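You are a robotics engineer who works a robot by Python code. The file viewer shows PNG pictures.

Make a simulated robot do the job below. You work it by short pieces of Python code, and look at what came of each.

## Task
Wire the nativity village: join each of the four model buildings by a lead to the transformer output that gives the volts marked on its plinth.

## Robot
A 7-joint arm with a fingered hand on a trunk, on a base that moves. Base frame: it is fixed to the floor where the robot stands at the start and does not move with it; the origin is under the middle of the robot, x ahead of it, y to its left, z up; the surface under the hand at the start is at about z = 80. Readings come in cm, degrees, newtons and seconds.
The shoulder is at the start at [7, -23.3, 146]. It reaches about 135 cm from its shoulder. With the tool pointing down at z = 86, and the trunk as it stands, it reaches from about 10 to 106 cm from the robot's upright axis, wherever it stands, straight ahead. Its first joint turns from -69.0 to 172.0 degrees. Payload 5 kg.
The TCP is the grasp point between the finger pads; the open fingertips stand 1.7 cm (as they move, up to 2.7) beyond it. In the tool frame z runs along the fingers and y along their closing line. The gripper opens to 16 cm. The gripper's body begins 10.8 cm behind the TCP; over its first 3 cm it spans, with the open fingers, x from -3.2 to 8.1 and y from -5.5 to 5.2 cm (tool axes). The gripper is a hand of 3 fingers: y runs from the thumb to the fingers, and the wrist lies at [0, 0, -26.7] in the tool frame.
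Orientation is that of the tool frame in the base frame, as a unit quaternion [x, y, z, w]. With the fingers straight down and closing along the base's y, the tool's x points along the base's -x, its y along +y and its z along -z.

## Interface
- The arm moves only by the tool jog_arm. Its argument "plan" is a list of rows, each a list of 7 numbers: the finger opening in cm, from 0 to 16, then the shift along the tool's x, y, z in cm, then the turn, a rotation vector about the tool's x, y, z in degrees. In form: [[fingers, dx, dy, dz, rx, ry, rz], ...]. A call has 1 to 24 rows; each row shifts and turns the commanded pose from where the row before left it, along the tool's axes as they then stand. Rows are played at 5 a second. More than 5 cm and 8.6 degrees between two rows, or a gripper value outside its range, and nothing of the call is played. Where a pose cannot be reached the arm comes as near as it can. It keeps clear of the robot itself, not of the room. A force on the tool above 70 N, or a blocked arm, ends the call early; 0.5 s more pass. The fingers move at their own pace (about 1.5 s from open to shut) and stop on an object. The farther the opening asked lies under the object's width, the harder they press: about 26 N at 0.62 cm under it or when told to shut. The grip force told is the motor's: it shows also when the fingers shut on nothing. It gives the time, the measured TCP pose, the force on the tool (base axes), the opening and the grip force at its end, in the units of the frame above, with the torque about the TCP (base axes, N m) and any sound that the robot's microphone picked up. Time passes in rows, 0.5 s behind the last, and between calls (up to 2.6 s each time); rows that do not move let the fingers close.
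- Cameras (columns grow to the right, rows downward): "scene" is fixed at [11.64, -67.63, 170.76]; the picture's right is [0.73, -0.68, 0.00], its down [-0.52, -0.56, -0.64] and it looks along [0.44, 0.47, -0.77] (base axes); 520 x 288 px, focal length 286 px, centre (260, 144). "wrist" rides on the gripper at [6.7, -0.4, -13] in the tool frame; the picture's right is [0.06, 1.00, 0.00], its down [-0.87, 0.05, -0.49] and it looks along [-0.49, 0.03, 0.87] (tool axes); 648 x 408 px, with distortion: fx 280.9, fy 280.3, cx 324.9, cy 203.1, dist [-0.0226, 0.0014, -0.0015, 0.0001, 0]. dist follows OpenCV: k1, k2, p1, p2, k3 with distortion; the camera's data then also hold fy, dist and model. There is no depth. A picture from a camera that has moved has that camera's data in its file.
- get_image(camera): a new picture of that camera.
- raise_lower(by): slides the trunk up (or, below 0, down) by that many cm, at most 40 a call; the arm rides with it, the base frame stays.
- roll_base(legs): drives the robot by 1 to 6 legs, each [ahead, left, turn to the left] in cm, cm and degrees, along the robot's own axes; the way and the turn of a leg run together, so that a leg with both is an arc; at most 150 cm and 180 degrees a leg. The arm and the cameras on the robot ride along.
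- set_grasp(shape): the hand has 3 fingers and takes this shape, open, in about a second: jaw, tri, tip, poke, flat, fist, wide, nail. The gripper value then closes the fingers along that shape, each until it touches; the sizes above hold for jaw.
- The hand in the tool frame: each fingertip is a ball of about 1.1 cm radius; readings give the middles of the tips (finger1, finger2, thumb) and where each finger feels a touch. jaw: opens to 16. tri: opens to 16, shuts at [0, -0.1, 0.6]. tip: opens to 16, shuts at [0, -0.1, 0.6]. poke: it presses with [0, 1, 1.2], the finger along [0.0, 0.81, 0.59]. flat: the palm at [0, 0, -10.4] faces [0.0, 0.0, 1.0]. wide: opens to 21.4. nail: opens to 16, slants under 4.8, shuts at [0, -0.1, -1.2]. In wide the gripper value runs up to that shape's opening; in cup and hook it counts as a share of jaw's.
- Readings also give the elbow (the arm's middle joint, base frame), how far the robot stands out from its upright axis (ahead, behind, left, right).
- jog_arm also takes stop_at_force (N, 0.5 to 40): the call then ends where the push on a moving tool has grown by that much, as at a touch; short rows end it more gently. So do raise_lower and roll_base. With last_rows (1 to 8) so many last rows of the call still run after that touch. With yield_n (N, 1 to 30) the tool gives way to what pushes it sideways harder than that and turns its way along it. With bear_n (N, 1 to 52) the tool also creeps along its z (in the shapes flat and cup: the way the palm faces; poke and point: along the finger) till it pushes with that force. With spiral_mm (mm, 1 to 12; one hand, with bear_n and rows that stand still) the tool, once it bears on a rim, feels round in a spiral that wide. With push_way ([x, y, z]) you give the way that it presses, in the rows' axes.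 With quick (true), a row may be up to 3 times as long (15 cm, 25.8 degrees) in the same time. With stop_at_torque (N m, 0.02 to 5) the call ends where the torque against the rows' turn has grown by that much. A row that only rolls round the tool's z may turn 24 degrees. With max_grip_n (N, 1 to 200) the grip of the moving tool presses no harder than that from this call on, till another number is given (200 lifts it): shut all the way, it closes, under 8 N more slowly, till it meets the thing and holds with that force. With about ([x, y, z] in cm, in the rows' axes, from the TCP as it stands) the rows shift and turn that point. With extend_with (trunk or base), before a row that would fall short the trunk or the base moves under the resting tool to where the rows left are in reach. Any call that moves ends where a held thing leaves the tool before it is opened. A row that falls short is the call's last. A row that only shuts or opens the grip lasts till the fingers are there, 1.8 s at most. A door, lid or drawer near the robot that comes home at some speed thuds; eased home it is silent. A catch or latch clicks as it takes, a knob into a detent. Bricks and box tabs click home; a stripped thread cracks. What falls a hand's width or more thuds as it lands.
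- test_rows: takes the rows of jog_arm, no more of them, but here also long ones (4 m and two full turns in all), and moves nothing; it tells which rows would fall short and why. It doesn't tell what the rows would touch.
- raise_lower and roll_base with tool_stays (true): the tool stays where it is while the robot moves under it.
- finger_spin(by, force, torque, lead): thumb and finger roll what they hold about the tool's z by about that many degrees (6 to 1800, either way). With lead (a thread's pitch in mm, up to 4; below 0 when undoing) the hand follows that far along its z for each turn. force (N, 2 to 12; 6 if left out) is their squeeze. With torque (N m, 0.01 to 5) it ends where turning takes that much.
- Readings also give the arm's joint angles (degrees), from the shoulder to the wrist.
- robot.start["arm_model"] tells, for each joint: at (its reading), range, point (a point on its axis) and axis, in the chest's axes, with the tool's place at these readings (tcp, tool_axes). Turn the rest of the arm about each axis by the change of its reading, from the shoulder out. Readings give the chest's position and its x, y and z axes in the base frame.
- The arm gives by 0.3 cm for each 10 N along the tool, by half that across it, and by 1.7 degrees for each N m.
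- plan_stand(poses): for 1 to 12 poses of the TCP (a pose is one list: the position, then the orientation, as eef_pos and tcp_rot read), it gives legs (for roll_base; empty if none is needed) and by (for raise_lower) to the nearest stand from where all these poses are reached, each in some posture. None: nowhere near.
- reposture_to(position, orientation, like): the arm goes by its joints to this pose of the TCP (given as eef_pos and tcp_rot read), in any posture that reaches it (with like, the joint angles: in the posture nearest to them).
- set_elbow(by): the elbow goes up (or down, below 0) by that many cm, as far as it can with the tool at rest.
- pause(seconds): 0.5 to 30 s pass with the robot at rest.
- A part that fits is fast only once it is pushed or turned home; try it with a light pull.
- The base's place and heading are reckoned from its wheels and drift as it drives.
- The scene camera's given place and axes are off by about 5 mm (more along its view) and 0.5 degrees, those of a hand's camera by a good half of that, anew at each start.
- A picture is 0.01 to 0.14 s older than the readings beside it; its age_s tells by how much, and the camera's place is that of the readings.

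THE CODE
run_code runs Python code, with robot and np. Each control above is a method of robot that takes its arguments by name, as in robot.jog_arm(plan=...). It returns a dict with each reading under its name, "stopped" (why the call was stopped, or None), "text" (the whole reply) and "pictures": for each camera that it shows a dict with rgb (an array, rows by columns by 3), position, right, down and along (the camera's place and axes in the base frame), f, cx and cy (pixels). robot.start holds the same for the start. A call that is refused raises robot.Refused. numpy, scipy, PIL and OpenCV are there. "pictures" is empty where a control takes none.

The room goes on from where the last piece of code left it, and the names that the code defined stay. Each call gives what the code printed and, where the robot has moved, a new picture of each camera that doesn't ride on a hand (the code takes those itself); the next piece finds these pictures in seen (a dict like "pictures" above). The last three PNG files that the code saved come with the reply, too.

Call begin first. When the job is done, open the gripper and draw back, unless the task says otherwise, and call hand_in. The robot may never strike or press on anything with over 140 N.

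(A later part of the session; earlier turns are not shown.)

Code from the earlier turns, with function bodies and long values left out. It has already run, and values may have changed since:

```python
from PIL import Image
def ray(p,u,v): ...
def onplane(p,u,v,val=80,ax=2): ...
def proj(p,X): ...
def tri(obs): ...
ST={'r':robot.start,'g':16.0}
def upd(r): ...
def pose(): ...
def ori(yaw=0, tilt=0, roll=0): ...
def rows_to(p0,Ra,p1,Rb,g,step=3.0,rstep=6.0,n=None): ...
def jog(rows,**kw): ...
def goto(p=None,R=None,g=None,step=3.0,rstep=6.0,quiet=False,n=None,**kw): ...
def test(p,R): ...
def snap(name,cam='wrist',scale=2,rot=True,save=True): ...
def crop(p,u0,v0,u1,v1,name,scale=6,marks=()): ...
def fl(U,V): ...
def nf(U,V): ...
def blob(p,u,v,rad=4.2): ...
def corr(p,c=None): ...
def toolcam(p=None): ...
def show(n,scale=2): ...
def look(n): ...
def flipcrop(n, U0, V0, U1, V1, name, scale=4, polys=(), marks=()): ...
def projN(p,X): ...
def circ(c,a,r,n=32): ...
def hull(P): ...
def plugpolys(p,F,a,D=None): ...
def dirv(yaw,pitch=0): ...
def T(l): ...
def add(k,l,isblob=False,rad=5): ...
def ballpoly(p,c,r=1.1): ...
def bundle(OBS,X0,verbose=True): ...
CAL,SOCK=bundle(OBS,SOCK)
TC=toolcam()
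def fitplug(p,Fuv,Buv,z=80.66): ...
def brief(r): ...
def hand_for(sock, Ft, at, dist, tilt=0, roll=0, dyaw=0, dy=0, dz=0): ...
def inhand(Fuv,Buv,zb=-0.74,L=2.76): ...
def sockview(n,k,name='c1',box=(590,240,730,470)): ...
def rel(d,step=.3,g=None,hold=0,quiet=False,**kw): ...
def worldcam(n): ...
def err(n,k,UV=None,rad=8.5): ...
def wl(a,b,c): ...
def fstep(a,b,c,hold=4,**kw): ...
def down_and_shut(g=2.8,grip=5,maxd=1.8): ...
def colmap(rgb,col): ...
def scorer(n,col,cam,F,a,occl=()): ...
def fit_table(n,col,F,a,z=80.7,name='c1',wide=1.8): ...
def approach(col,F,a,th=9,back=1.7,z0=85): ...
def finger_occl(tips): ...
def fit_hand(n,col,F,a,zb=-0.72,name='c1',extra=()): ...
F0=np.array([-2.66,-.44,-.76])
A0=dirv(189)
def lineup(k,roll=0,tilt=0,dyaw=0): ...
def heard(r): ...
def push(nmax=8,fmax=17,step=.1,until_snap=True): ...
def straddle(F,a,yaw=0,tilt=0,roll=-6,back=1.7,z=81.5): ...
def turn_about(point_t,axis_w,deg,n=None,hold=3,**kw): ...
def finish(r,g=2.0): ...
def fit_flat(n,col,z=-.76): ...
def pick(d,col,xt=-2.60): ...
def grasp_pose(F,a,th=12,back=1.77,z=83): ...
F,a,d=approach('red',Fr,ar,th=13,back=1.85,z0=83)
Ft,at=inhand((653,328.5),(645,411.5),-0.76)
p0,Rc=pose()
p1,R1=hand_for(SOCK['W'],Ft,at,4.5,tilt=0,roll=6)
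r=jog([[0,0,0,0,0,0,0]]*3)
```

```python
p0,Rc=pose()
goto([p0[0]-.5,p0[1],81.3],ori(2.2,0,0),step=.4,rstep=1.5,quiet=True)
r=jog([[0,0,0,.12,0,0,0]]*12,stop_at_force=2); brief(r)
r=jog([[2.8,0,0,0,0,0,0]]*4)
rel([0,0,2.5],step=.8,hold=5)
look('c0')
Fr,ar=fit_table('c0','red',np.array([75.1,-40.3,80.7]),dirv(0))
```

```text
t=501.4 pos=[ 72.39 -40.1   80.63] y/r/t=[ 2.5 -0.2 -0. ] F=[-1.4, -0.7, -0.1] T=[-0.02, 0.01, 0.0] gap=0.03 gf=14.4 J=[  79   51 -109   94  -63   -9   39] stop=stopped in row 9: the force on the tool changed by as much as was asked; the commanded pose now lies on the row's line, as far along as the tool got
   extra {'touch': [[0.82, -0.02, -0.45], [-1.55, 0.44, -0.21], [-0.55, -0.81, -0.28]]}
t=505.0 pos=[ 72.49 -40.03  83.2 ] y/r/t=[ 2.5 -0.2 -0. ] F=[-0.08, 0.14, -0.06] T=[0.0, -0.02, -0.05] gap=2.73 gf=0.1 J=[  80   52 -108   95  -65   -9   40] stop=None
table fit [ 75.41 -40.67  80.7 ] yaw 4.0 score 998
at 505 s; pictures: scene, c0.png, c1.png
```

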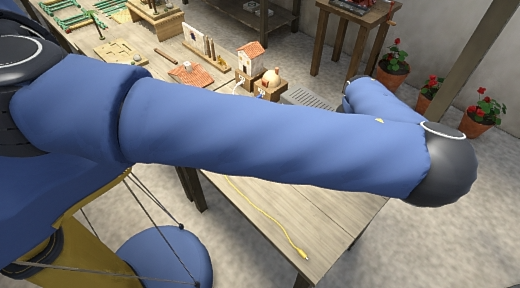

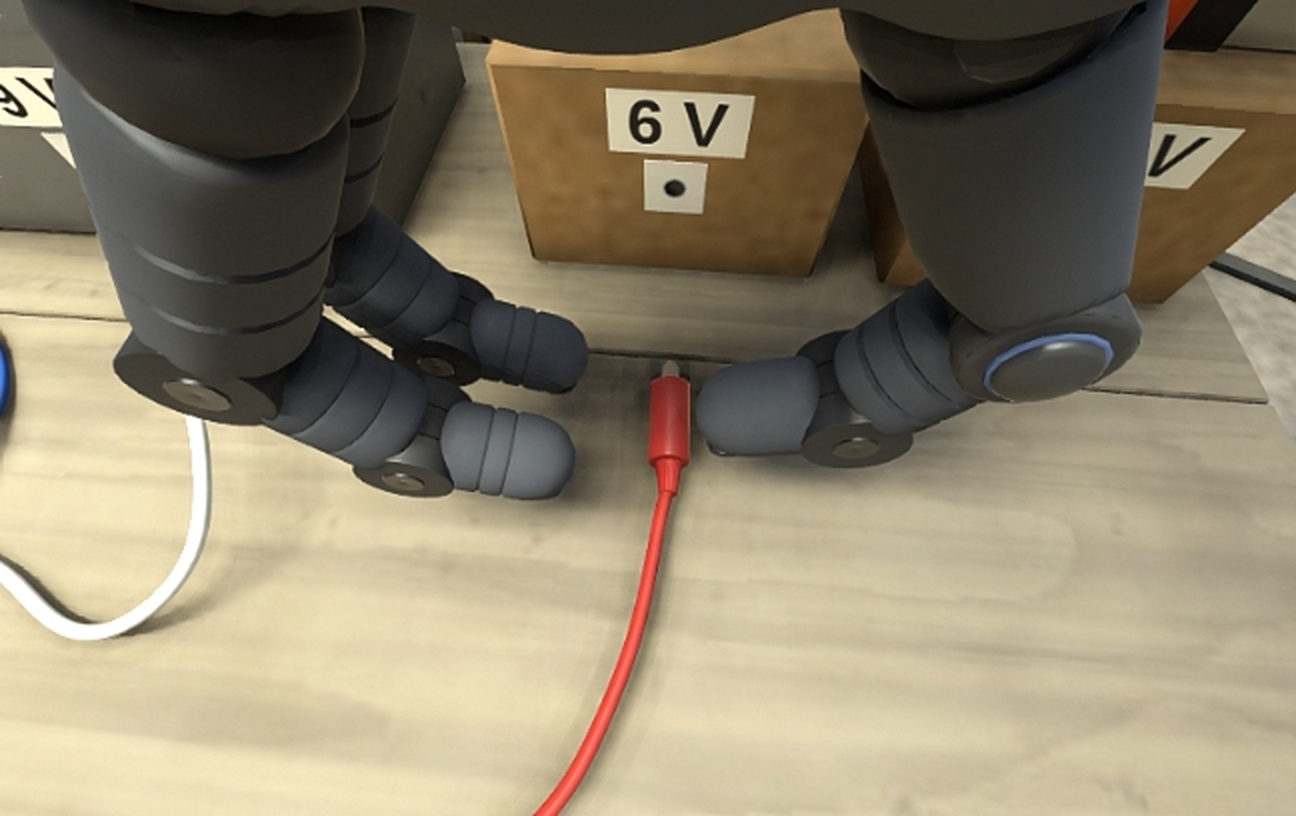

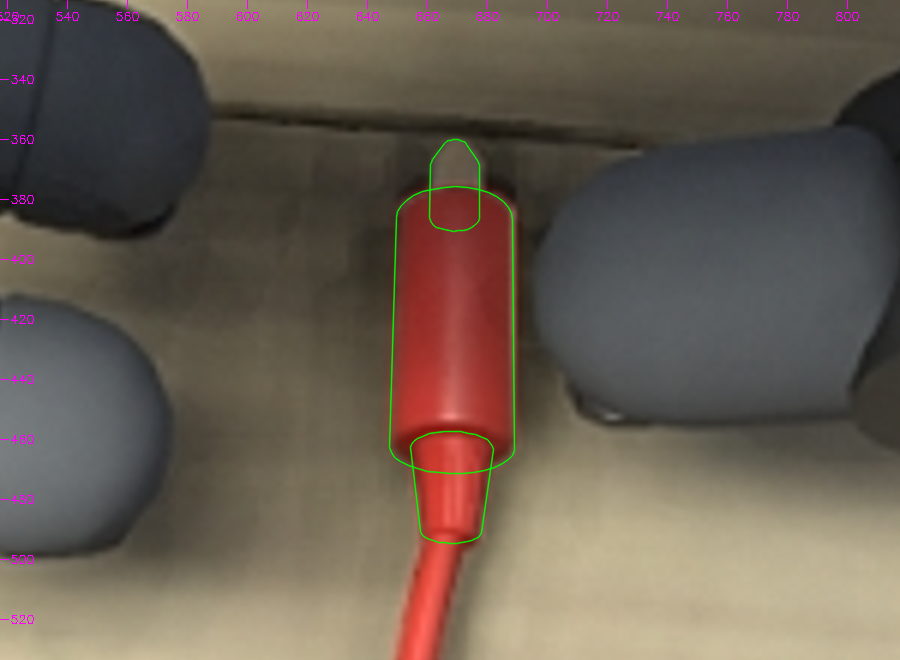

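```python
GT=0.2
def setdown(d,col,xt=-2.58,yt=-.15):
    rel([d[0],d[1],-1.1],step=.6,quiet=True)
    for it in range(4):
        r=jog([[2.8,0,0,.15,0,0,0]]*14,stop_at_force=2.5); brief(r)
        snap('c0',save=False)
        F,a=fit_flat('c0',col)
        dx=F[0]-xt; dy=(F-a*1.38)[1]-yt
        if abs(dx)<.07 and abs(dy)<.15: break
        if abs(dx)>.8 or abs(dy)>.8: raise Exception('odd')
        if it<3: jog([[2.8,0,0,-.35,0,0,0],[2.8,float(dx)*.8,float(dy),0,0,0,0],[2.8,0,0,0,0,0,0]])
    assert r['eef_pos'][2]<80.15
def stepclose(gs=(1.4,1.0,.6)):
    r=jog([[2.8,0,0,0,0,0,0]]*3,bear_n=3,max_grip_n=5); brief(r)
    ims=[]
    for g in gs:
        r=jog([[g,0,0,0,0,0,0]]*4,bear_n=3); print(g,r['finger_gap'],r['grasp_force'],r['fingertips'],r.get('touch'))
        snap('c0',save=False); ims.append(flipcrop('c0',590,280,720,500,None,3))
    Image.fromarray(np.hstack(ims)).save('c1.png')
F,a,d=approach('red',Fr,ar,th=10,back=1.85,z0=83)
setdown(d,'red',xt=-2.53)
stepclose()
```

```text
table fit [ 75.3  -40.78  80.7 ] yaw 3.0 score 1045
table fit [ 75.15 -40.75  80.7 ] yaw 3.1 score 1143
left to go [0.01 0.05]
t=507.6 pos=[ 72.56 -41.07  81.94] y/r/t=[13.   0.1  0.1] F=[0.28, 0.09, 0.0] T=[0.01, 0.02, -0.01] gap=2.73 gf=0.0 J=[  80   52 -109   94  -63   -8   28] stop=None
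t=510.8 pos=[ 72.72 -40.84  79.91] y/r/t=[13.   0.1  0.1] F=[0.0, -0.4, -0.1] T=[0.01, 0.0, 0.0] gap=2.81 gf=0.1 J=[  79   51 -110   92  -61   -9   27] stop=stopped in row 9: the force on the tool changed by as much as was asked; the commanded pose now lies on the row's line, as far along as the tool got
flat fit F [-2.58 -0.41 -0.76] theta 10.4 score 1426
t=511.8 pos=[ 72.73 -40.86  79.87] y/r/t=[13.  -0.   0.1] F=[0.4, -0.25, 2.67] T=[-0.04, -0.03, 0.0] gap=2.82 gf=0.1 J=[  79   51 -110   92  -61   -9   27] stop=None
   extra {'touch': [[1.92, 1.9, -0.25], None, [0.03, -2.66, -0.1]]}
1.4 1.4 5.2 [[1.54, 1.47, -1.28], [-1.48, 1.63, -1.28], [-0.03, -1.8, -1.44]] None
1.0 1.07 4.1 [[1.51, 1.53, -1.28], [-1.52, 1.41, -1.32], [-0.01, -1.48, -1.37]] [[1.52, 1.58, -0.28], [-1.42, 1.0, -0.6], [-0.13, -0.94, -0.77]]
0.6 0.88 4.9 [[1.51, 1.53, -1.23], [-1.46, 1.33, -1.16], [-0.01, -1.48, -1.37]] [[1.44, 1.43, -0.17], [-1.43, 0.77, -0.72], [-0.13, -0.94, -0.75]]
at 517 s; pictures: scene, c0.png, c1.png
```

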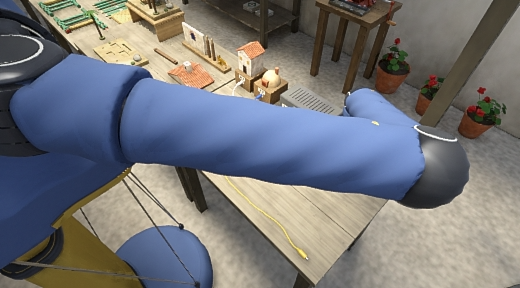

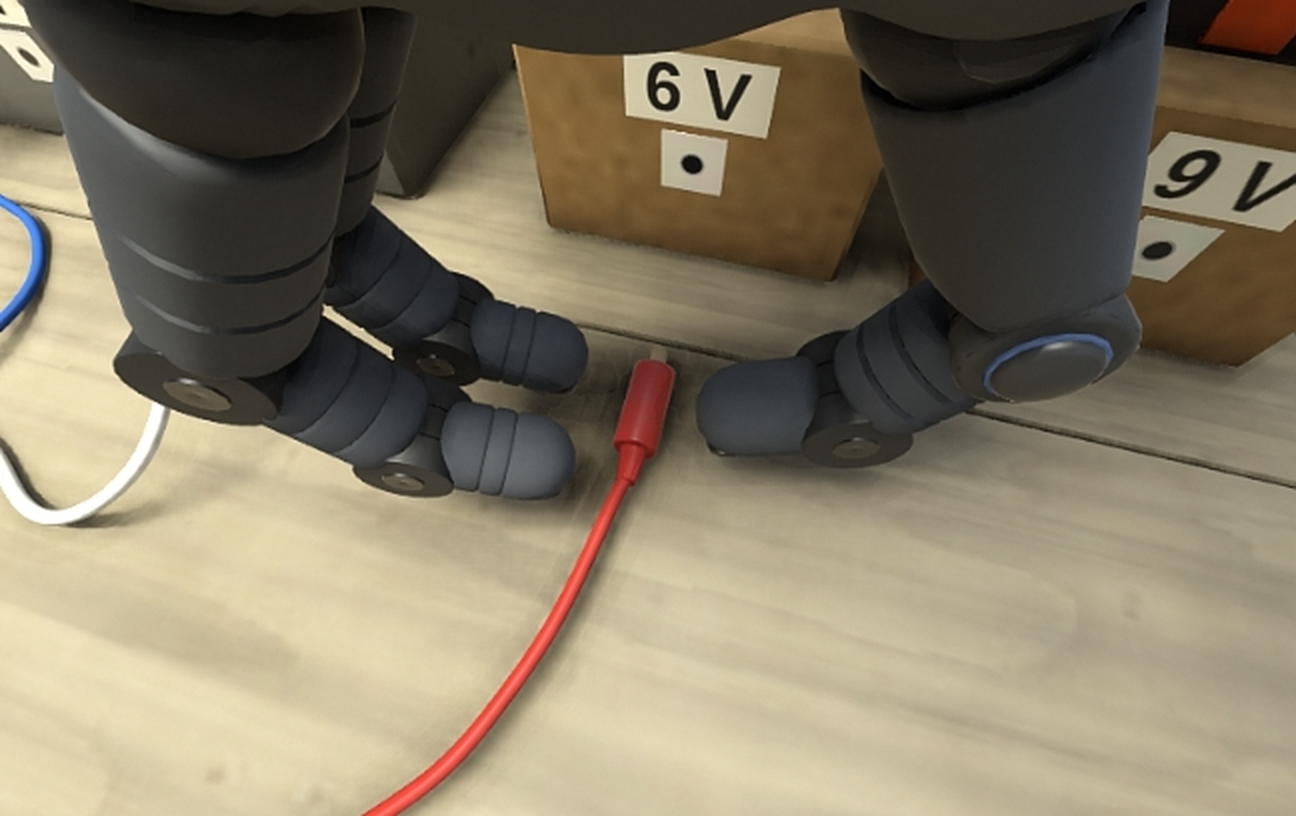

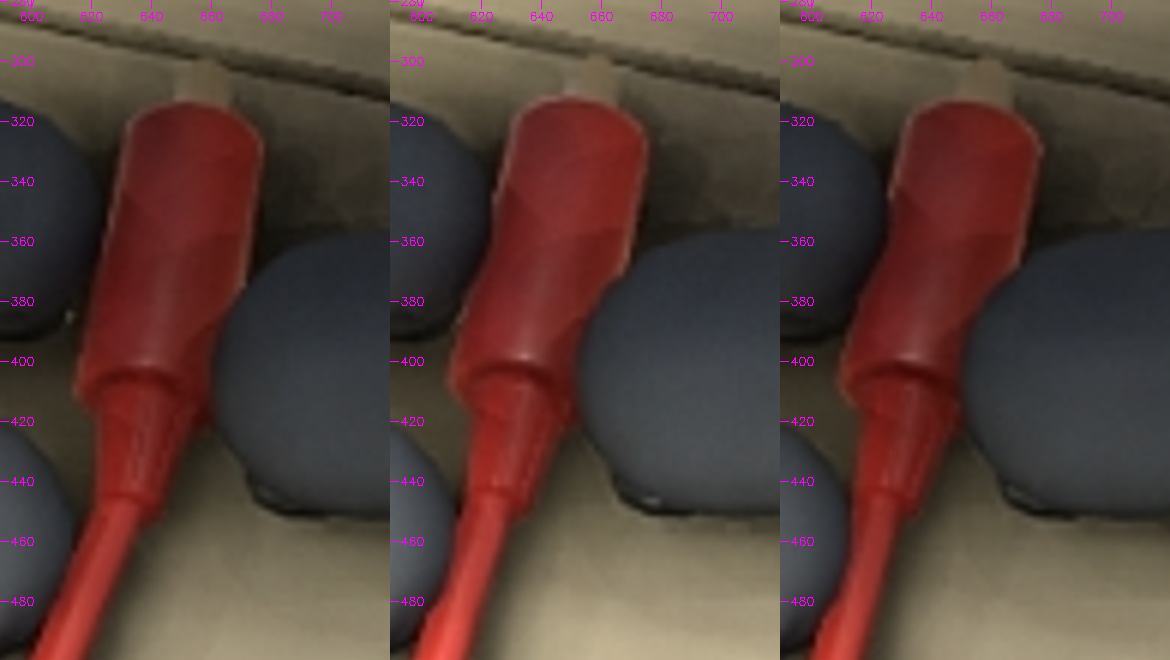

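```python
def liftcheck():
    r=jog([[0,0,0,0,0,0,0]]*6,bear_n=3); brief(r); print(r['fingertips'])
    r=jog([[0,0,0,-.5,0,0,0]]*2+[[0,0,0,0,0,0,0]]*2); brief(r)
    r=jog([[0,0,0,0,0,0,0]]*6,max_grip_n=12); brief(r); print(r['fingertips'])
    look('c0')
    flipcrop('c0',590,260,730,470,'c1',5,polys=plugpolys(TC,F0,A0))
liftcheck()
```

```text
t=518.0 pos=[ 72.64 -40.93  79.8 ] y/r/t=[13.   0.1  0.1] F=[-0.58, 0.1, 3.1] T=[0.02, 0.04, -0.04] gap=0.88 gf=4.9 J=[  78   51 -110   92  -61   -9   27] stop=None
   extra {'touch': [[1.56, 1.5, -0.17], [-1.35, 0.82, -0.91], [-0.06, -0.86, -0.8]]}
[[1.51, 1.53, -1.23], [-1.46, 1.33, -1.16], [-0.01, -1.48, -1.37]]
t=518.9 pos=[ 72.6  -40.92  80.72] y/r/t=[13.   0.1  0.1] F=[0.05, 0.16, -0.17] T=[0.01, -0.02, 0.02] gap=0.83 gf=4.9 J=[  79   52 -109   93  -62   -8   27] stop=None
   extra {'touch': [None, [-1.5, 0.47, -0.96], [-0.15, -0.49, -1.06]]}
t=520.2 pos=[ 72.59 -40.92  80.71] y/r/t=[13.   0.1  0.1] F=[-0.08, 0.13, -0.21] T=[0.0, 0.01, -0.01] gap=0.53 gf=12.7 J=[  79   52 -109   93  -62   -8   27] stop=None
   extra {'touch': [[0.86, 0.6, -0.95], [-1.4, 0.49, -0.98], [-0.21, -0.51, -0.98]]}
[[1.52, 1.31, -1.21], [-1.46, 1.35, -1.21], [0.0, -1.32, -1.5]]
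at 520 s; pictures: scene, c0.png, c1.png
```

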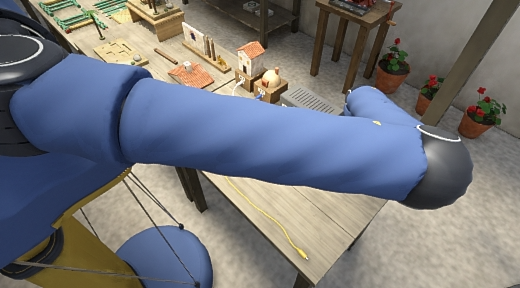

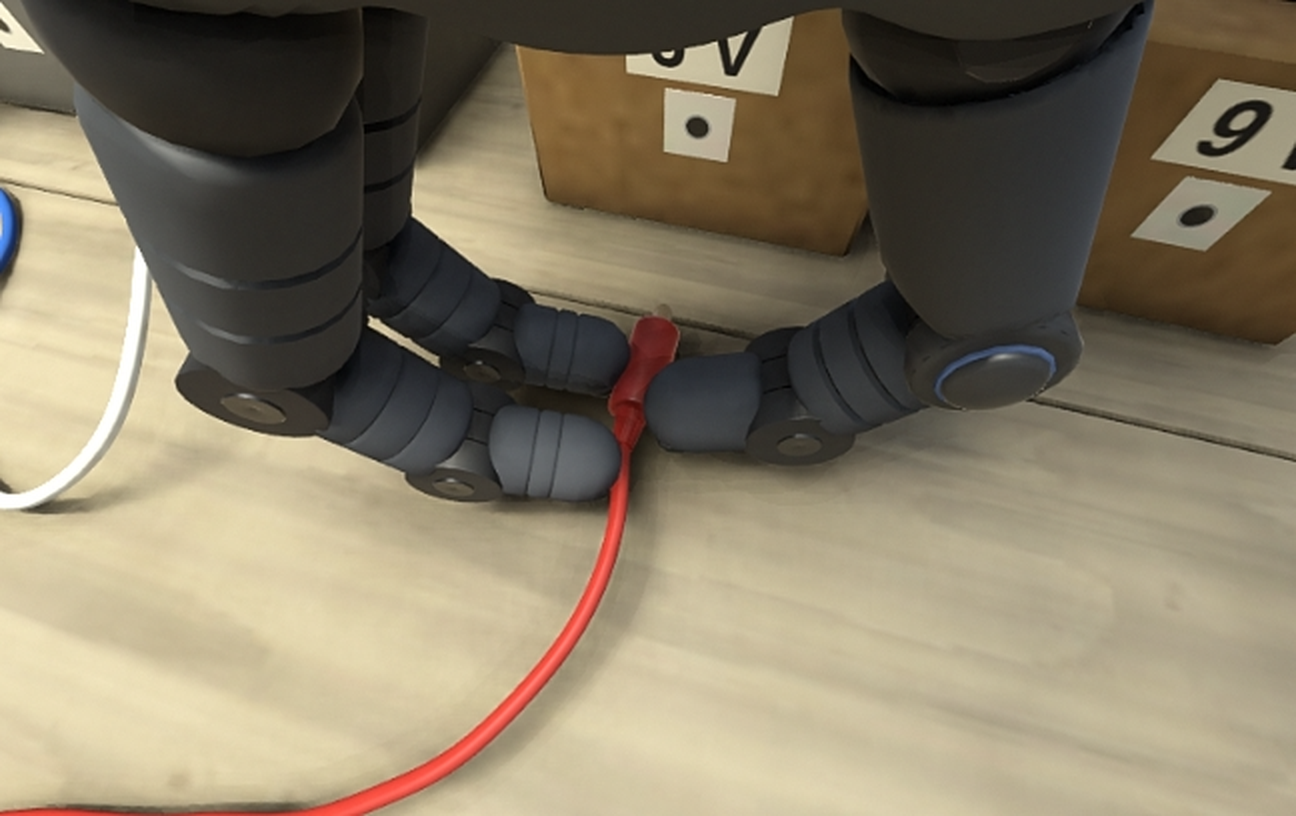

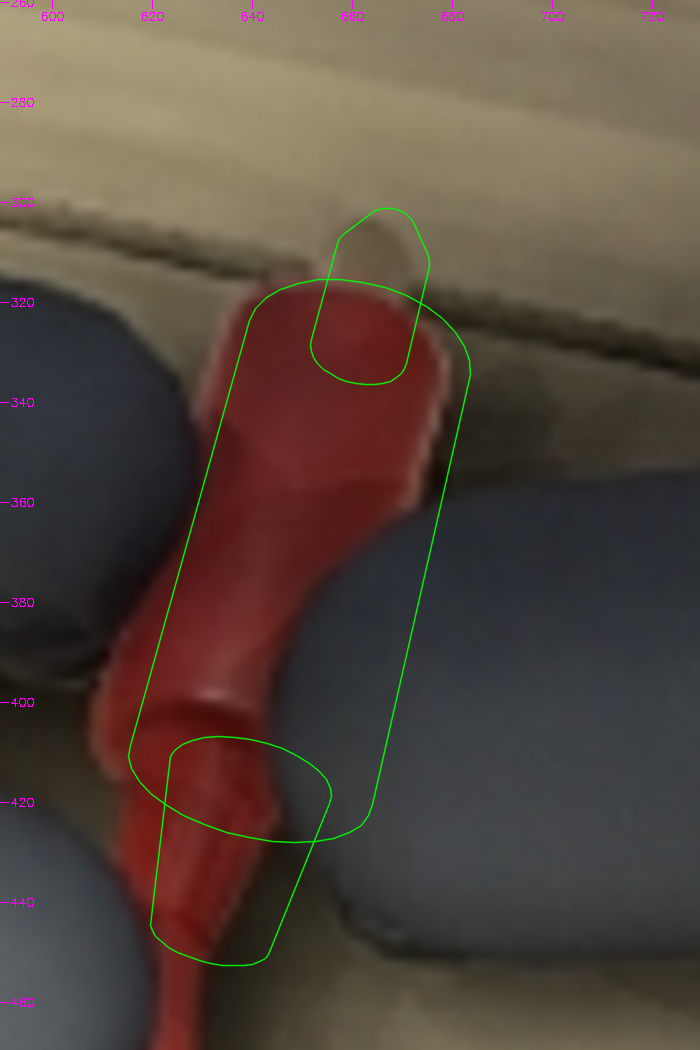

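```python
Ft,at=inhand((656.5,329.5),(631.5,411.5),-0.8)
p1,R1=hand_for(SOCK['W'],Ft,at,4,tilt=-1,roll=-5)
goto(p1,R1,g=0,step=.6,rstep=2)
r=jog([[0,0,0,0,0,0,0]]*8,max_grip_n=17); brief(r)
look('c0')
sockview('c0','W',box=(590,260,730,470));
```

```text
inhand F [-2.73 -0.31 -0.7 ] theta 10.7 nose down 2.1
t=521.7 pos=[ 73.4  -40.58  83.11] y/r/t=[11.8 -5.1  0.1] F=[0.3, -0.2, -0.1] T=[-0.02, 0.0, -0.04] gap=0.53 gf=11.8 J=[  81   50 -109   95  -67  -12   32] stop=None
   extra {'touch': [[0.93, 0.54, -0.87], [-1.41, 0.55, -1.03], [-0.22, -0.52, -1.03]]}
t=523.4 pos=[ 73.38 -40.6   83.1 ] y/r/t=[11.9 -5.1 -0.1] F=[0.15, 0.09, -0.27] T=[-0.02, 0.02, -0.04] gap=0.45 gf=16.9 J=[  81   50 -109   95  -67  -12   32] stop=None
   extra {'touch': [[0.89, 0.68, -0.95], [-1.44, 0.51, -1.03], [-0.23, -0.46, -0.97]]}
at 523 s; pictures: scene, c0.png, c1.png
```

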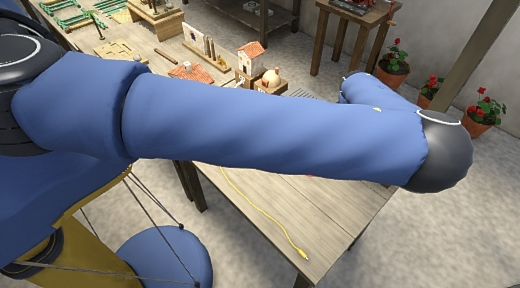

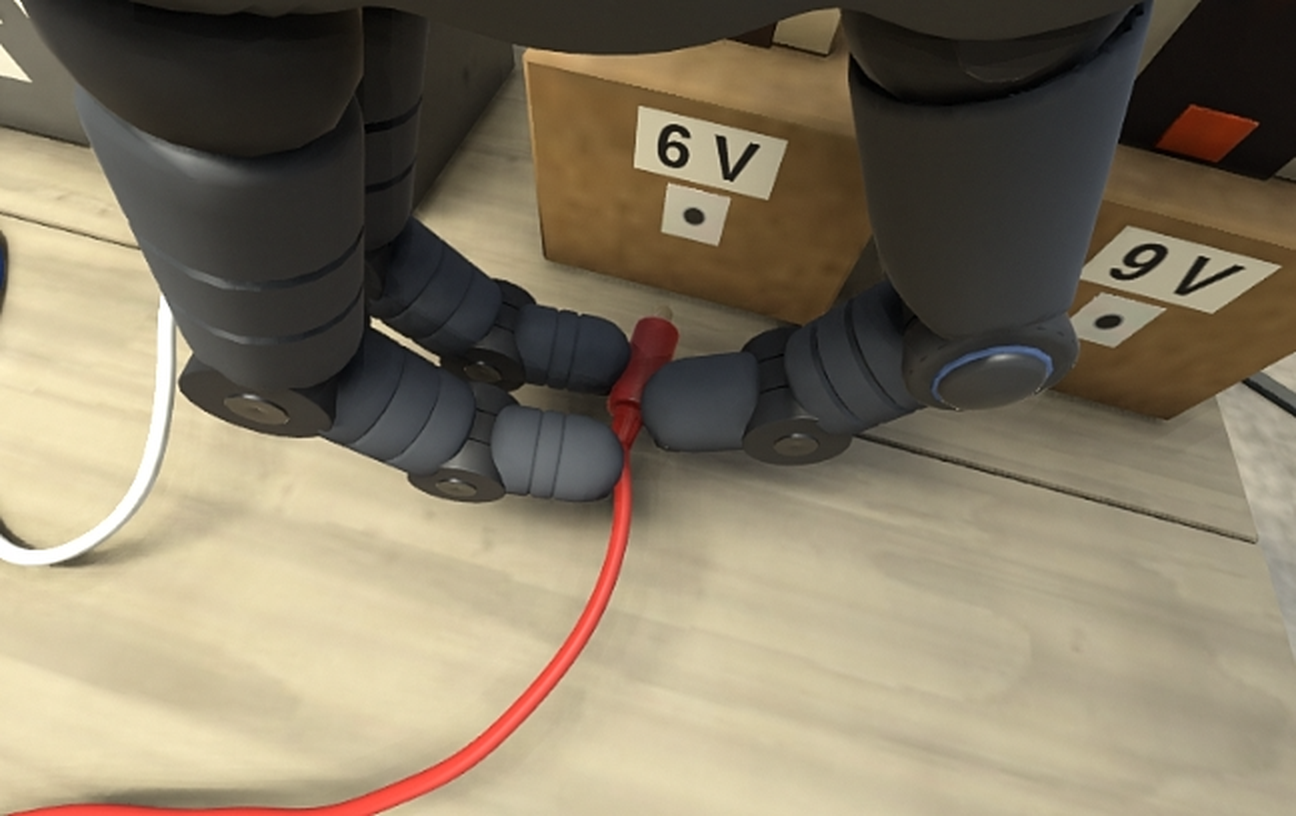

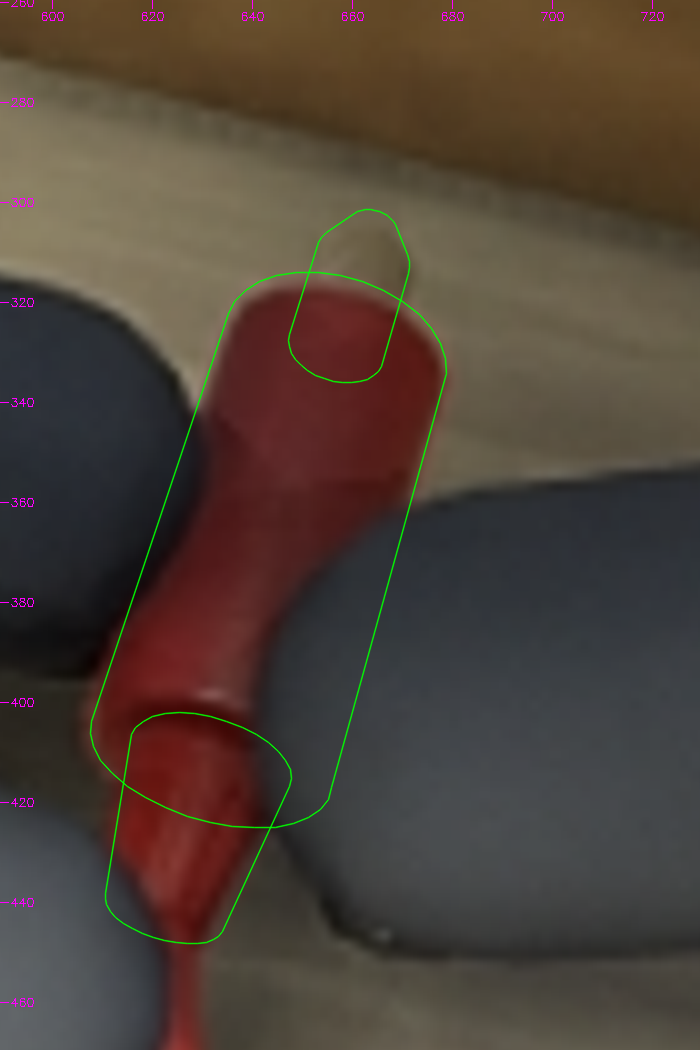

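```python
Ft,at=inhand((656.5,331),(631,411.5),-0.8)
e,ez=lineup('W',roll=-5,tilt=-1)
```

```text
inhand F [-2.72 -0.31 -0.64] theta 11.0 nose down 3.3
t=525.8 pos=[ 76.26 -40.5   83.  ] y/r/t=[12.  -5.2  1. ] F=[0.3, 0.1, 0.0] T=[0.02, 0.02, -0.01] gap=0.45 gf=17.1 J=[  81   48 -109   91  -66  -12   31] stop=None
   extra {'touch': [[0.95, 0.67, -0.93], [-1.35, 0.59, -1.05], [-0.19, -0.36, -1.11]]}
hole px 674.5 277.6 hole [ 81.01 -40.21  83.81] tip->hole (in,left,up) [ 1.09 -0.04  0.12] axis [1.0, 0.016, -0.025]
ez by pose 0.17
t=527.8 pos=[ 76.73 -40.49  83.19] y/r/t=[12.  -5.2  1.1] F=[0.29, 0.27, -0.47] T=[0.0, -0.02, 0.0] gap=0.45 gf=16.8 J=[  81   48 -109   90  -66  -11   31] stop=None
   extra {'touch': [[0.89, 0.65, -0.89], [-1.43, 0.6, -1.02], [-0.19, -0.39, -0.98]]}
hole px 671.9 293.0 hole [ 81.01 -40.24  83.83] tip->hole (in,left,up) [ 0.63 -0.09 -0.05] axis [1.0, 0.016, -0.023]
ez by pose -0.03
at 528 s; pictures: scene, c0.png, c1.png
```

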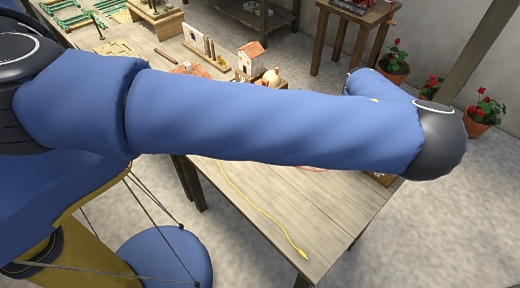

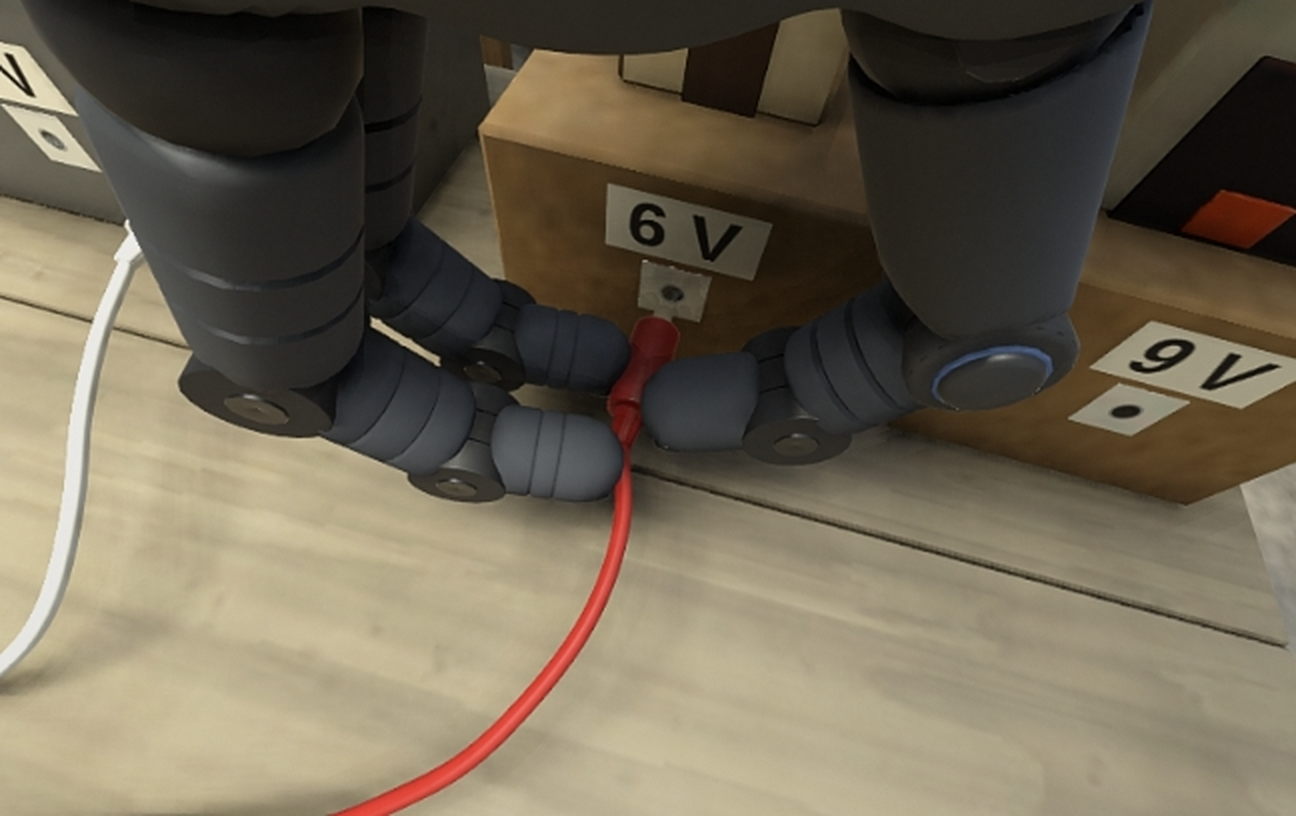

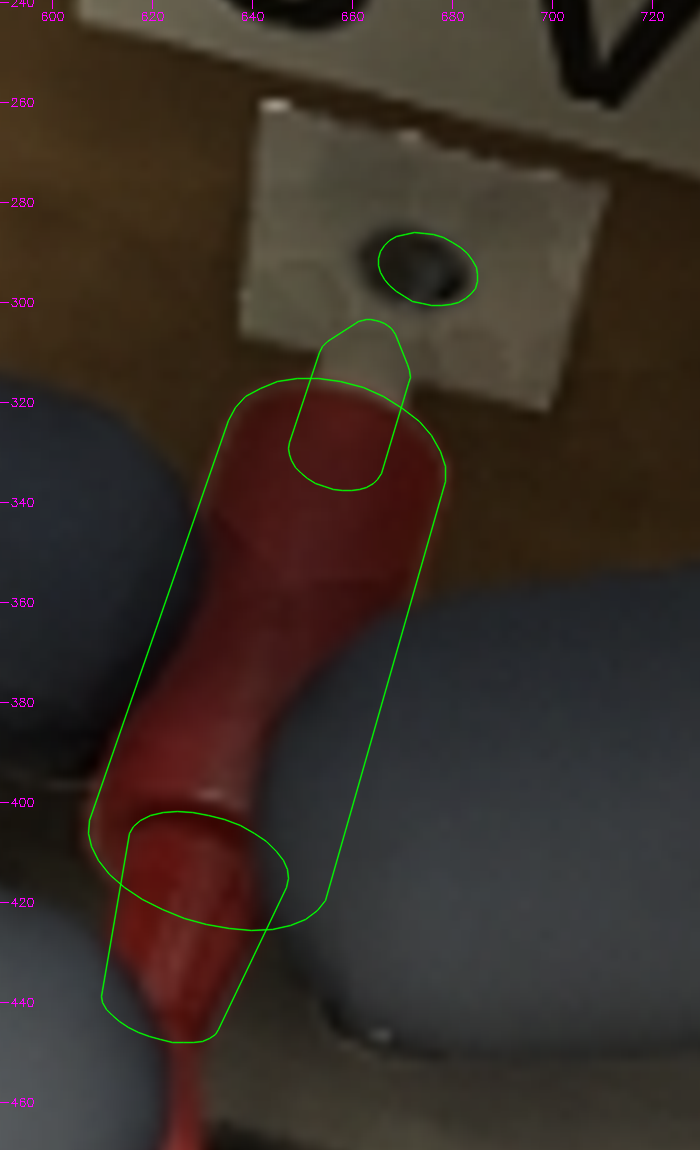

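```python
def feed(k,e,dz=0):
    rel(wl(.4,e[1],dz),hold=2)
    r,sn=push(8,fmax=5)
    snap('c0',save=False); a1=sockview('c0',k,None)
    r,sn=push(14,fmax=17); print(sn)
    look('c0'); a2=sockview('c0',k,None)
    Image.fromarray(np.hstack([a1,a2])).save('c1.png')
    return r,sn
r,sn=feed('W',e,0)
```

```text
t=528.7 pos=[ 76.99 -40.61  83.24] y/r/t=[12.  -5.2  1. ] F=[-0.13, 0.35, 0.11] T=[0.01, 0.01, -0.01] gap=0.45 gf=17.2 J=[  81   48 -109   90  -66  -11   30] stop=None
   extra {'touch': [[0.79, 0.69, -0.94], [-1.38, 0.61, -0.99], [-0.14, -0.34, -1.01]]}
step (0.1, 0.0, 0.0) pos=[ 77.22 -40.7   83.32] F=[0.0, -0.43, -0.1] T=[0.04, 0.03, 0.01] gap=0.45 gf=17.3  
step (0.1, 0.0, 0.0) pos=[ 77.34 -40.69  83.02] F=[-0.16, 0.04, -0.29] T=[0.02, 0.02, 0.01] gap=0.45 gf=16.6  
step (0.1, 0.0, 0.0) pos=[ 77.29 -40.59  83.19] F=[-0.04, 0.46, 0.13] T=[0.0, 0.01, 0.01] gap=0.39 gf=17.5  
step (0.1, 0.0, 0.0) pos=[ 77.31 -40.6   83.22] F=[-0.25, 0.46, 0.15] T=[0.03, 0.0, 0.02] gap=0.39 gf=17.0  
step (0.1, 0.0, 0.0) pos=[ 77.44 -40.66  83.36] F=[-2.26, 0.61, 0.23] T=[0.0, -0.02, -0.04] gap=0.39 gf=17.2  
step (0.1, 0.022, 0.0) pos=[ 77.51 -40.62  83.32] F=[-3.48, 0.19, 0.16] T=[0.0, -0.08, 0.01] gap=0.39 gf=16.9  
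step (0.1, 0.0, 0.0) pos=[ 77.55 -40.63  83.28] F=[-4.77, 0.67, 0.52] T=[0.03, -0.03, 0.06] gap=0.39 gf=16.8  
step (0.1, 0.026, 0.021) pos=[ 77.78 -40.64  83.38] F=[-6.05, 0.56, 0.51] T=[-0.02, -0.05, 0.0] gap=0.39 gf=17.4  
step (0.1, 0.0, 0.0) pos=[ 77.83 -40.65  83.38] F=[-6.72, 0.52, 0.32] T=[0.01, -0.08, 0.05] gap=0.39 gf=17.4  
step (0.1, 0.021, 0.0) pos=[ 77.78 -40.62  83.19] F=[-7.94, 0.51, 0.37] T=[-0.02, -0.06, 0.03] gap=0.39 gf=17.1  
step (0.1, 0.022, 0.0) pos=[ 77.92 -40.68  83.38] F=[-10.91, 0.27, 0.9] T=[-0.01, -0.13, 0.05] gap=0.39 gf=16.6  
step (0.1, 0.0, 0.036) pos=[ 77.95 -40.7   83.37] F=[-11.82, 0.52, 0.77] T=[-0.02, -0.11, 0.07] gap=0.39 gf=16.9  
step (0.1, 0.024, 0.031) pos=[ 78.11 -40.67  83.23] F=[-9.04, -0.11, 0.78] T=[0.02, -0.08, 0.03] gap=0.39 gf=16.9  
step (0.1, 0.0, 0.031) pos=[ 78.32 -40.68  83.2 ] F=[-8.8, 0.29, -0.3] T=[0.02, -0.08, 0.0] gap=0.4 gf=16.8  ['heard: snap']
True
at 546 s; pictures: scene, c0.png, c1.png
```

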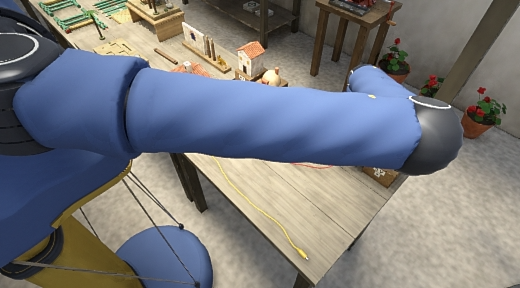

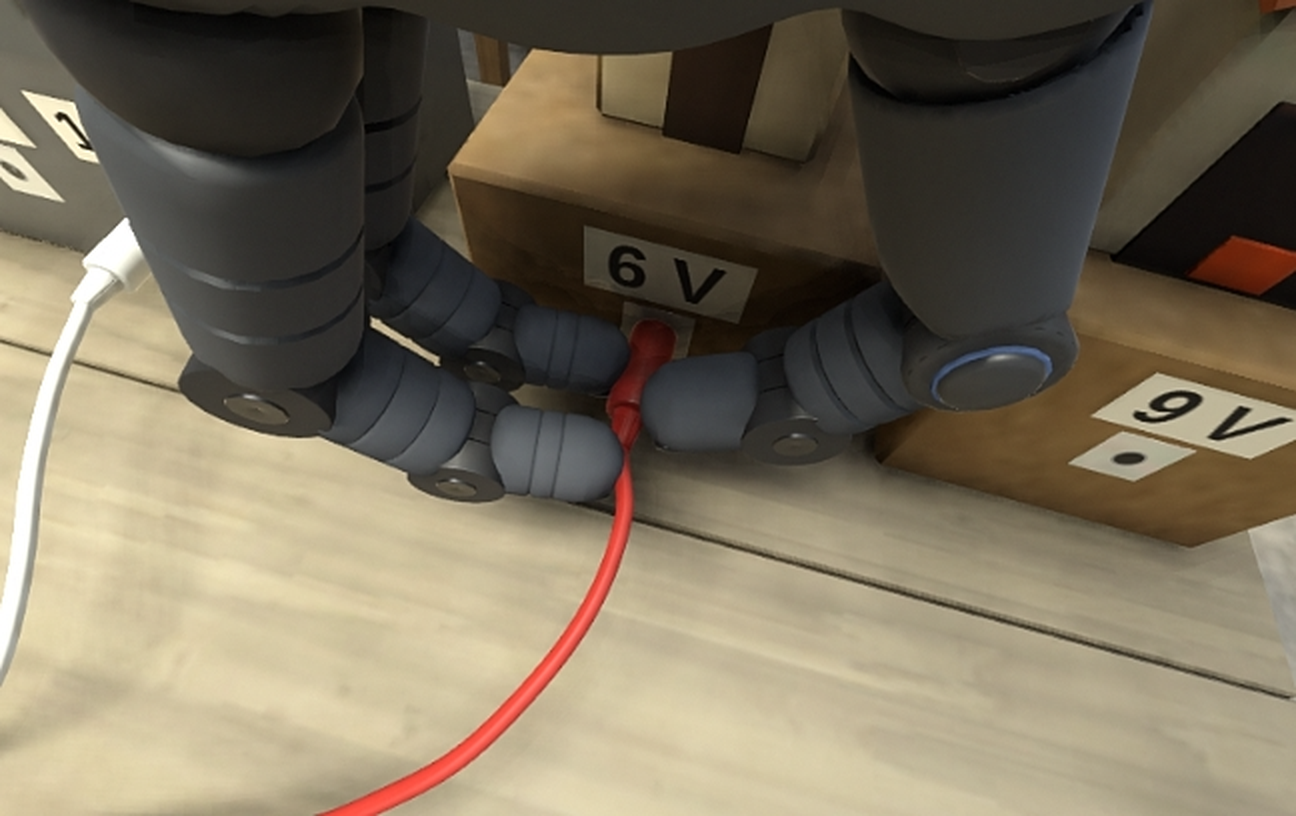

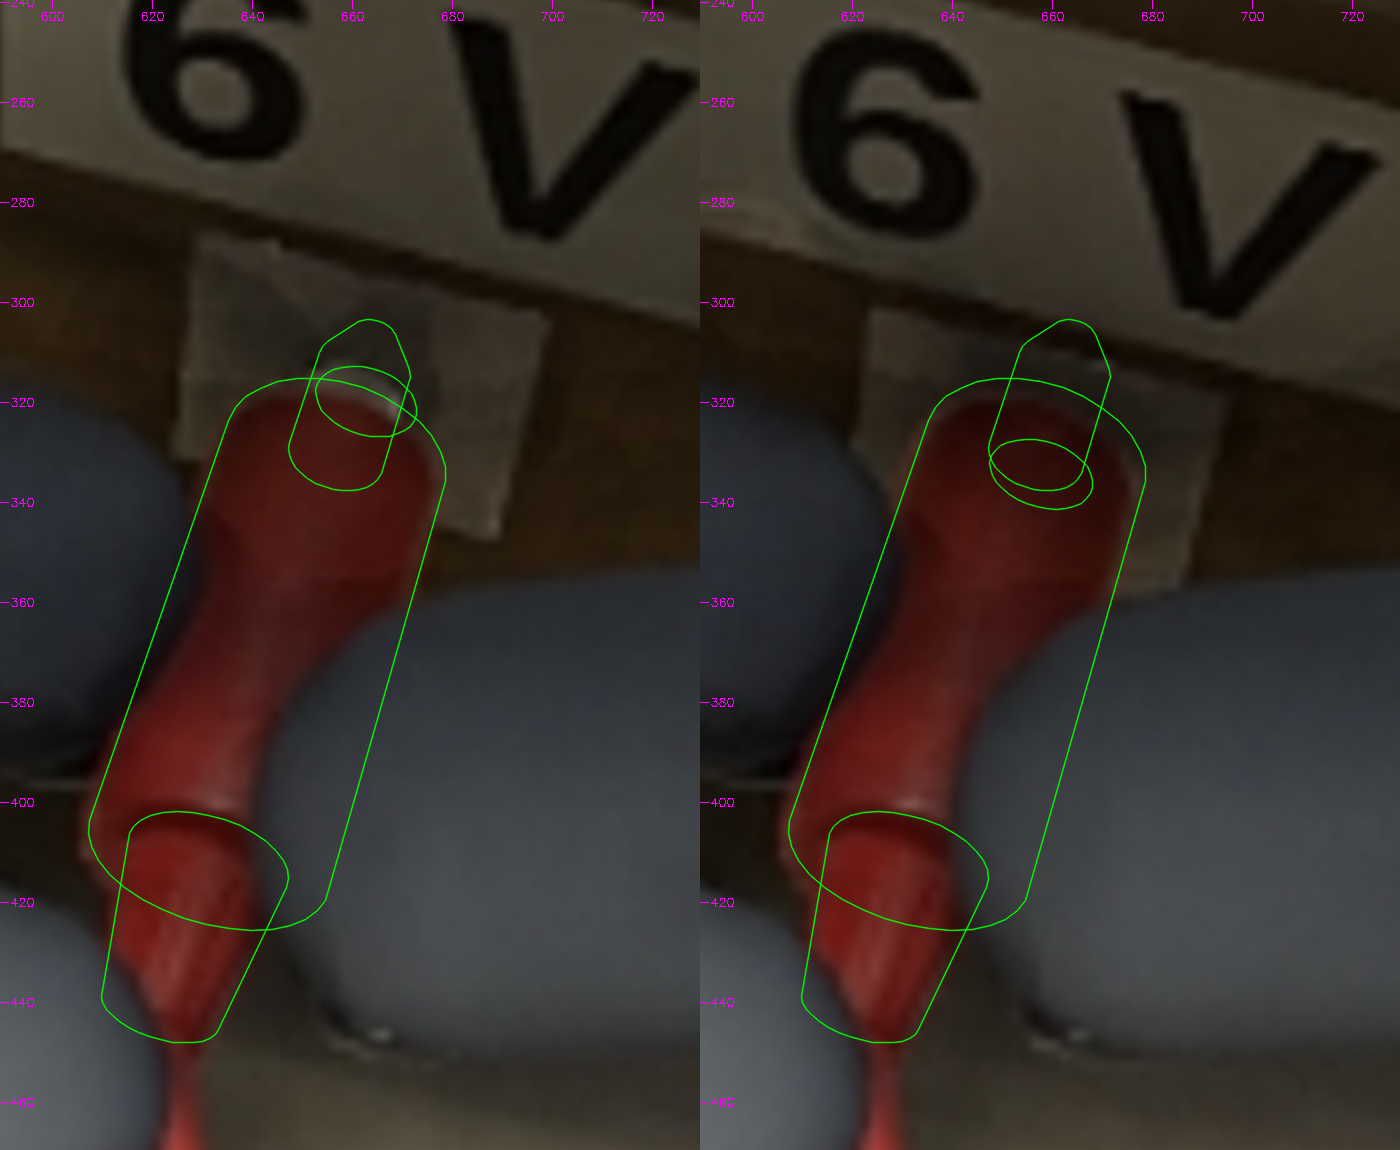

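```python
finish(r,g=1.8)
goto([68,-38,93],ori(0,0),quiet=True)
goto([52,8,96],ori(0,0),g=16)
rel([0,0,0],hold=3,quiet=True)
look('c0');
```

```text
step (0.1, 0, 0) pos=[ 78.31 -40.63  83.35] F=[-9.51, 0.07, 0.3] T=[-0.04, -0.11, 0.0] gap=0.42 gf=16.7  
step (0.1, 0, 0) pos=[ 78.33 -40.62  83.33] F=[-12.48, -0.12, -0.01] T=[-0.03, -0.12, 0.02] gap=0.37 gf=17.1  
step (0.1, 0, 0) pos=[ 78.35 -40.63  83.33] F=[-14.91, 0.28, -0.76] T=[-0.01, -0.14, 0.03] gap=0.37 gf=17.1  
step (-0.44, 0, 0) pos=[ 78.28 -40.58  83.4 ] F=[-2.02, -1.72, -2.42] T=[-0.01, 0.0, -0.06] gap=0.38 gf=17.0  
step (-0.08, 0, 0) pos=[ 78.24 -40.55  83.35] F=[0.46, -1.65, -1.32] T=[-0.02, 0.0, -0.03] gap=0.38 gf=16.8  
step (-0.08, 0, 0) pos=[ 78.24 -40.55  83.35] F=[1.09, -1.66, -1.51] T=[0.01, -0.03, -0.04] gap=0.38 gf=16.4  
step (-0.08, 0, 0) pos=[ 78.29 -40.46  83.43] F=[3.16, -2.08, -1.02] T=[0.01, 0.05, -0.05] gap=0.32 gf=17.4  
step (0.1, 0, 0) pos=[ 78.29 -40.46  83.43] F=[1.99, -1.84, -0.9] T=[0.02, 0.03, -0.05] gap=0.32 gf=17.1  
t=556.8 pos=[ 78.25 -40.46  83.39] y/r/t=[12.  -5.2  1. ] F=[0.65, -0.6, -0.35] T=[-0.03, 0.0, 0.0] gap=1.81 gf=0.1 J=[  81   47 -109   88  -66  -11   30] stop=None
t=560.0 pos=[ 75.56 -40.55  87.26] y/r/t=[12.  -5.2  1.1] F=[0.2, -0.3, 0.0] T=[0.02, 0.01, 0.01] gap=1.81 gf=0.1 J=[  85   50 -110   95  -69  -10   33] stop=None
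t=565.7 pos=[51.95  8.07 95.86] y/r/t=[ 0.2 -0.1 -0.2] F=[0.6, 0.3, 0.8] T=[-0.01, 0.0, 0.02] gap=15.95 gf=0.0 J=[  93   10 -113  119  -69   -8  107] stop=None
at 567 s; pictures: scene, c0.png
```

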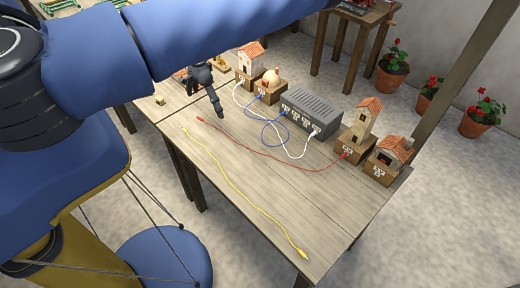

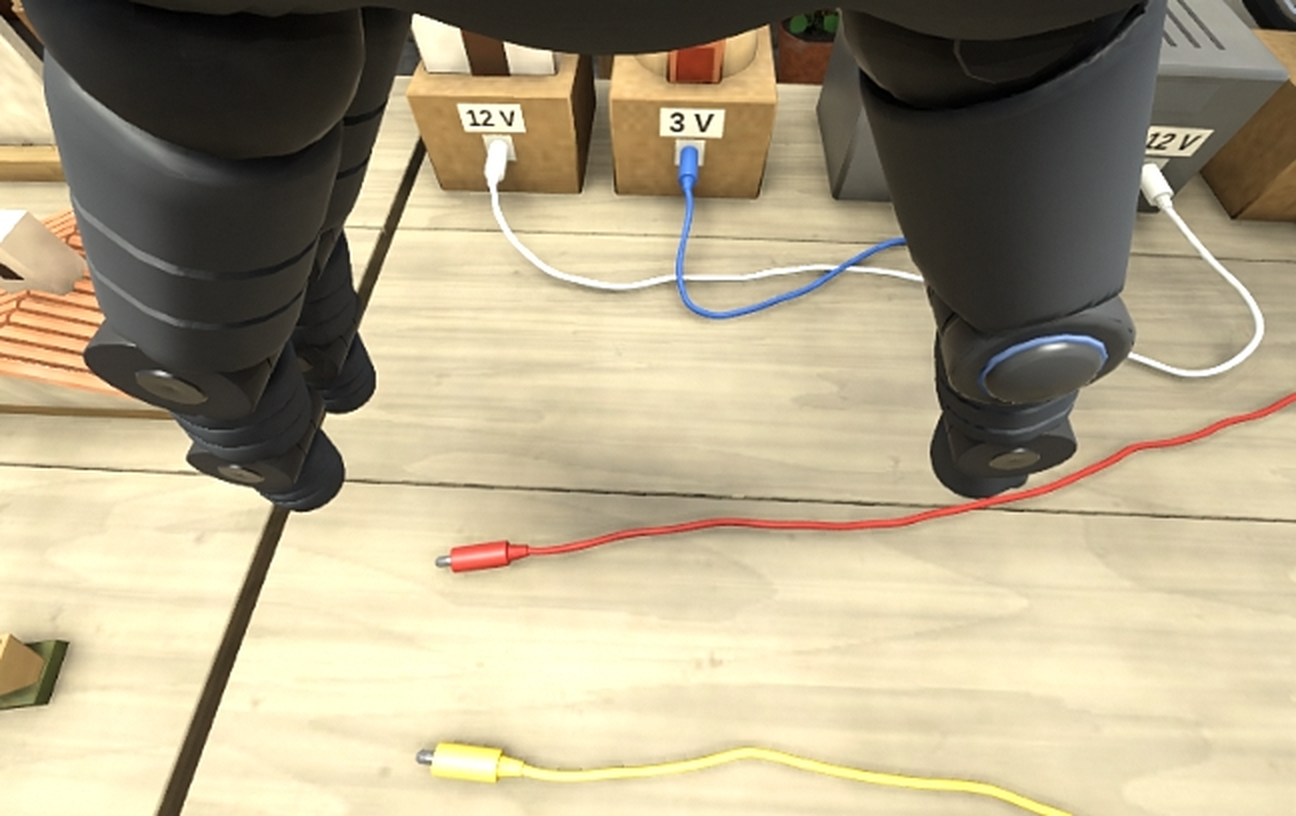

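```python
Fr,ar=fitplug(worldcam('c0'),(454,560),(510,553),80.7)
Fr,ar=fit_table('c0','red',Fr,ar,name=None)
Fy,ay=fitplug(worldcam('c0'),(434,758),(500,765),80.7)
r=jog([[2.8,0,0,0,0,0,0]]*2)
goto([53,13,89],ori(60,0),quiet=True)
F,a,d=approach('red',Fr,ar,th=10,back=1.85)
assert np.linalg.norm(d[:2])<.5
setdown(d,'red',xt=-2.53)
stepclose()
```

```text
len 2.82 front [51.73 17.53 80.7 ] yaw 100.8
table fit [51.75 17.55 80.7 ] yaw 101.0 score 307
len 2.91 front [43.19 16.45 80.7 ] yaw 88.7
table fit [51.85 17.66 80.7 ] yaw 101.2 score 838
table fit [51.89 17.75 80.7 ] yaw 101.3 score 1134
left to go [-0.03  0.01]
t=576.6 pos=[52.55 15.22 82.01] y/r/t=[111.2  -0.1  -0.1] F=[-0.04, -0.23, -0.02] T=[0.0, 0.03, 0.03] gap=2.78 gf=0.1 J=[  90   -4 -128  105  -53  -10   -6] stop=None
t=579.9 pos=[52.54 15.36 79.89] y/r/t=[111.2  -0.1  -0.1] F=[0.3, 0.1, -0.5] T=[0.03, 0.02, -0.05] gap=2.84 gf=0.1 J=[  87   -3 -128  103  -54  -11   -7] stop=stopped in row 10: the force on the tool changed by as much as was asked; the commanded pose now lies on the row's line, as far along as the tool got
flat fit F [-2.57 -0.25 -0.76] theta 10.0 score 1420
t=581.0 pos=[52.53 15.35 79.88] y/r/t=[111.2  -0.1  -0.1] F=[-0.11, -0.17, 2.95] T=[0.0, 0.06, -0.01] gap=2.84 gf=0.0 J=[  87   -3 -128  103  -54  -11   -7] stop=None
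   extra {'touch': [[1.38, 1.88, -0.14], [-1.66, 1.8, -0.08], None]}
1.4 1.16 5.1 [[1.5, 1.45, -1.34], [-1.47, 1.43, -1.26], [0.06, -1.85, -1.34]] None
1.0 0.87 1.0 [[1.5, 1.5, -1.23], [-1.51, 1.52, -1.19], [0.05, -1.66, -1.35]] [[1.45, 1.5, -0.03], [-1.46, 1.15, -0.32], [-0.07, -1.07, -0.56]]
0.6 0.77 4.4 [[1.5, 1.41, -1.19], [-1.52, 1.47, -1.21], [-0.07, -1.37, -1.39]] [[1.39, 1.19, -0.33], [-1.34, 0.82, -0.74], [-0.21, -0.62, -0.84]]
at 585 s; pictures: scene, c0.png, c1.png
```

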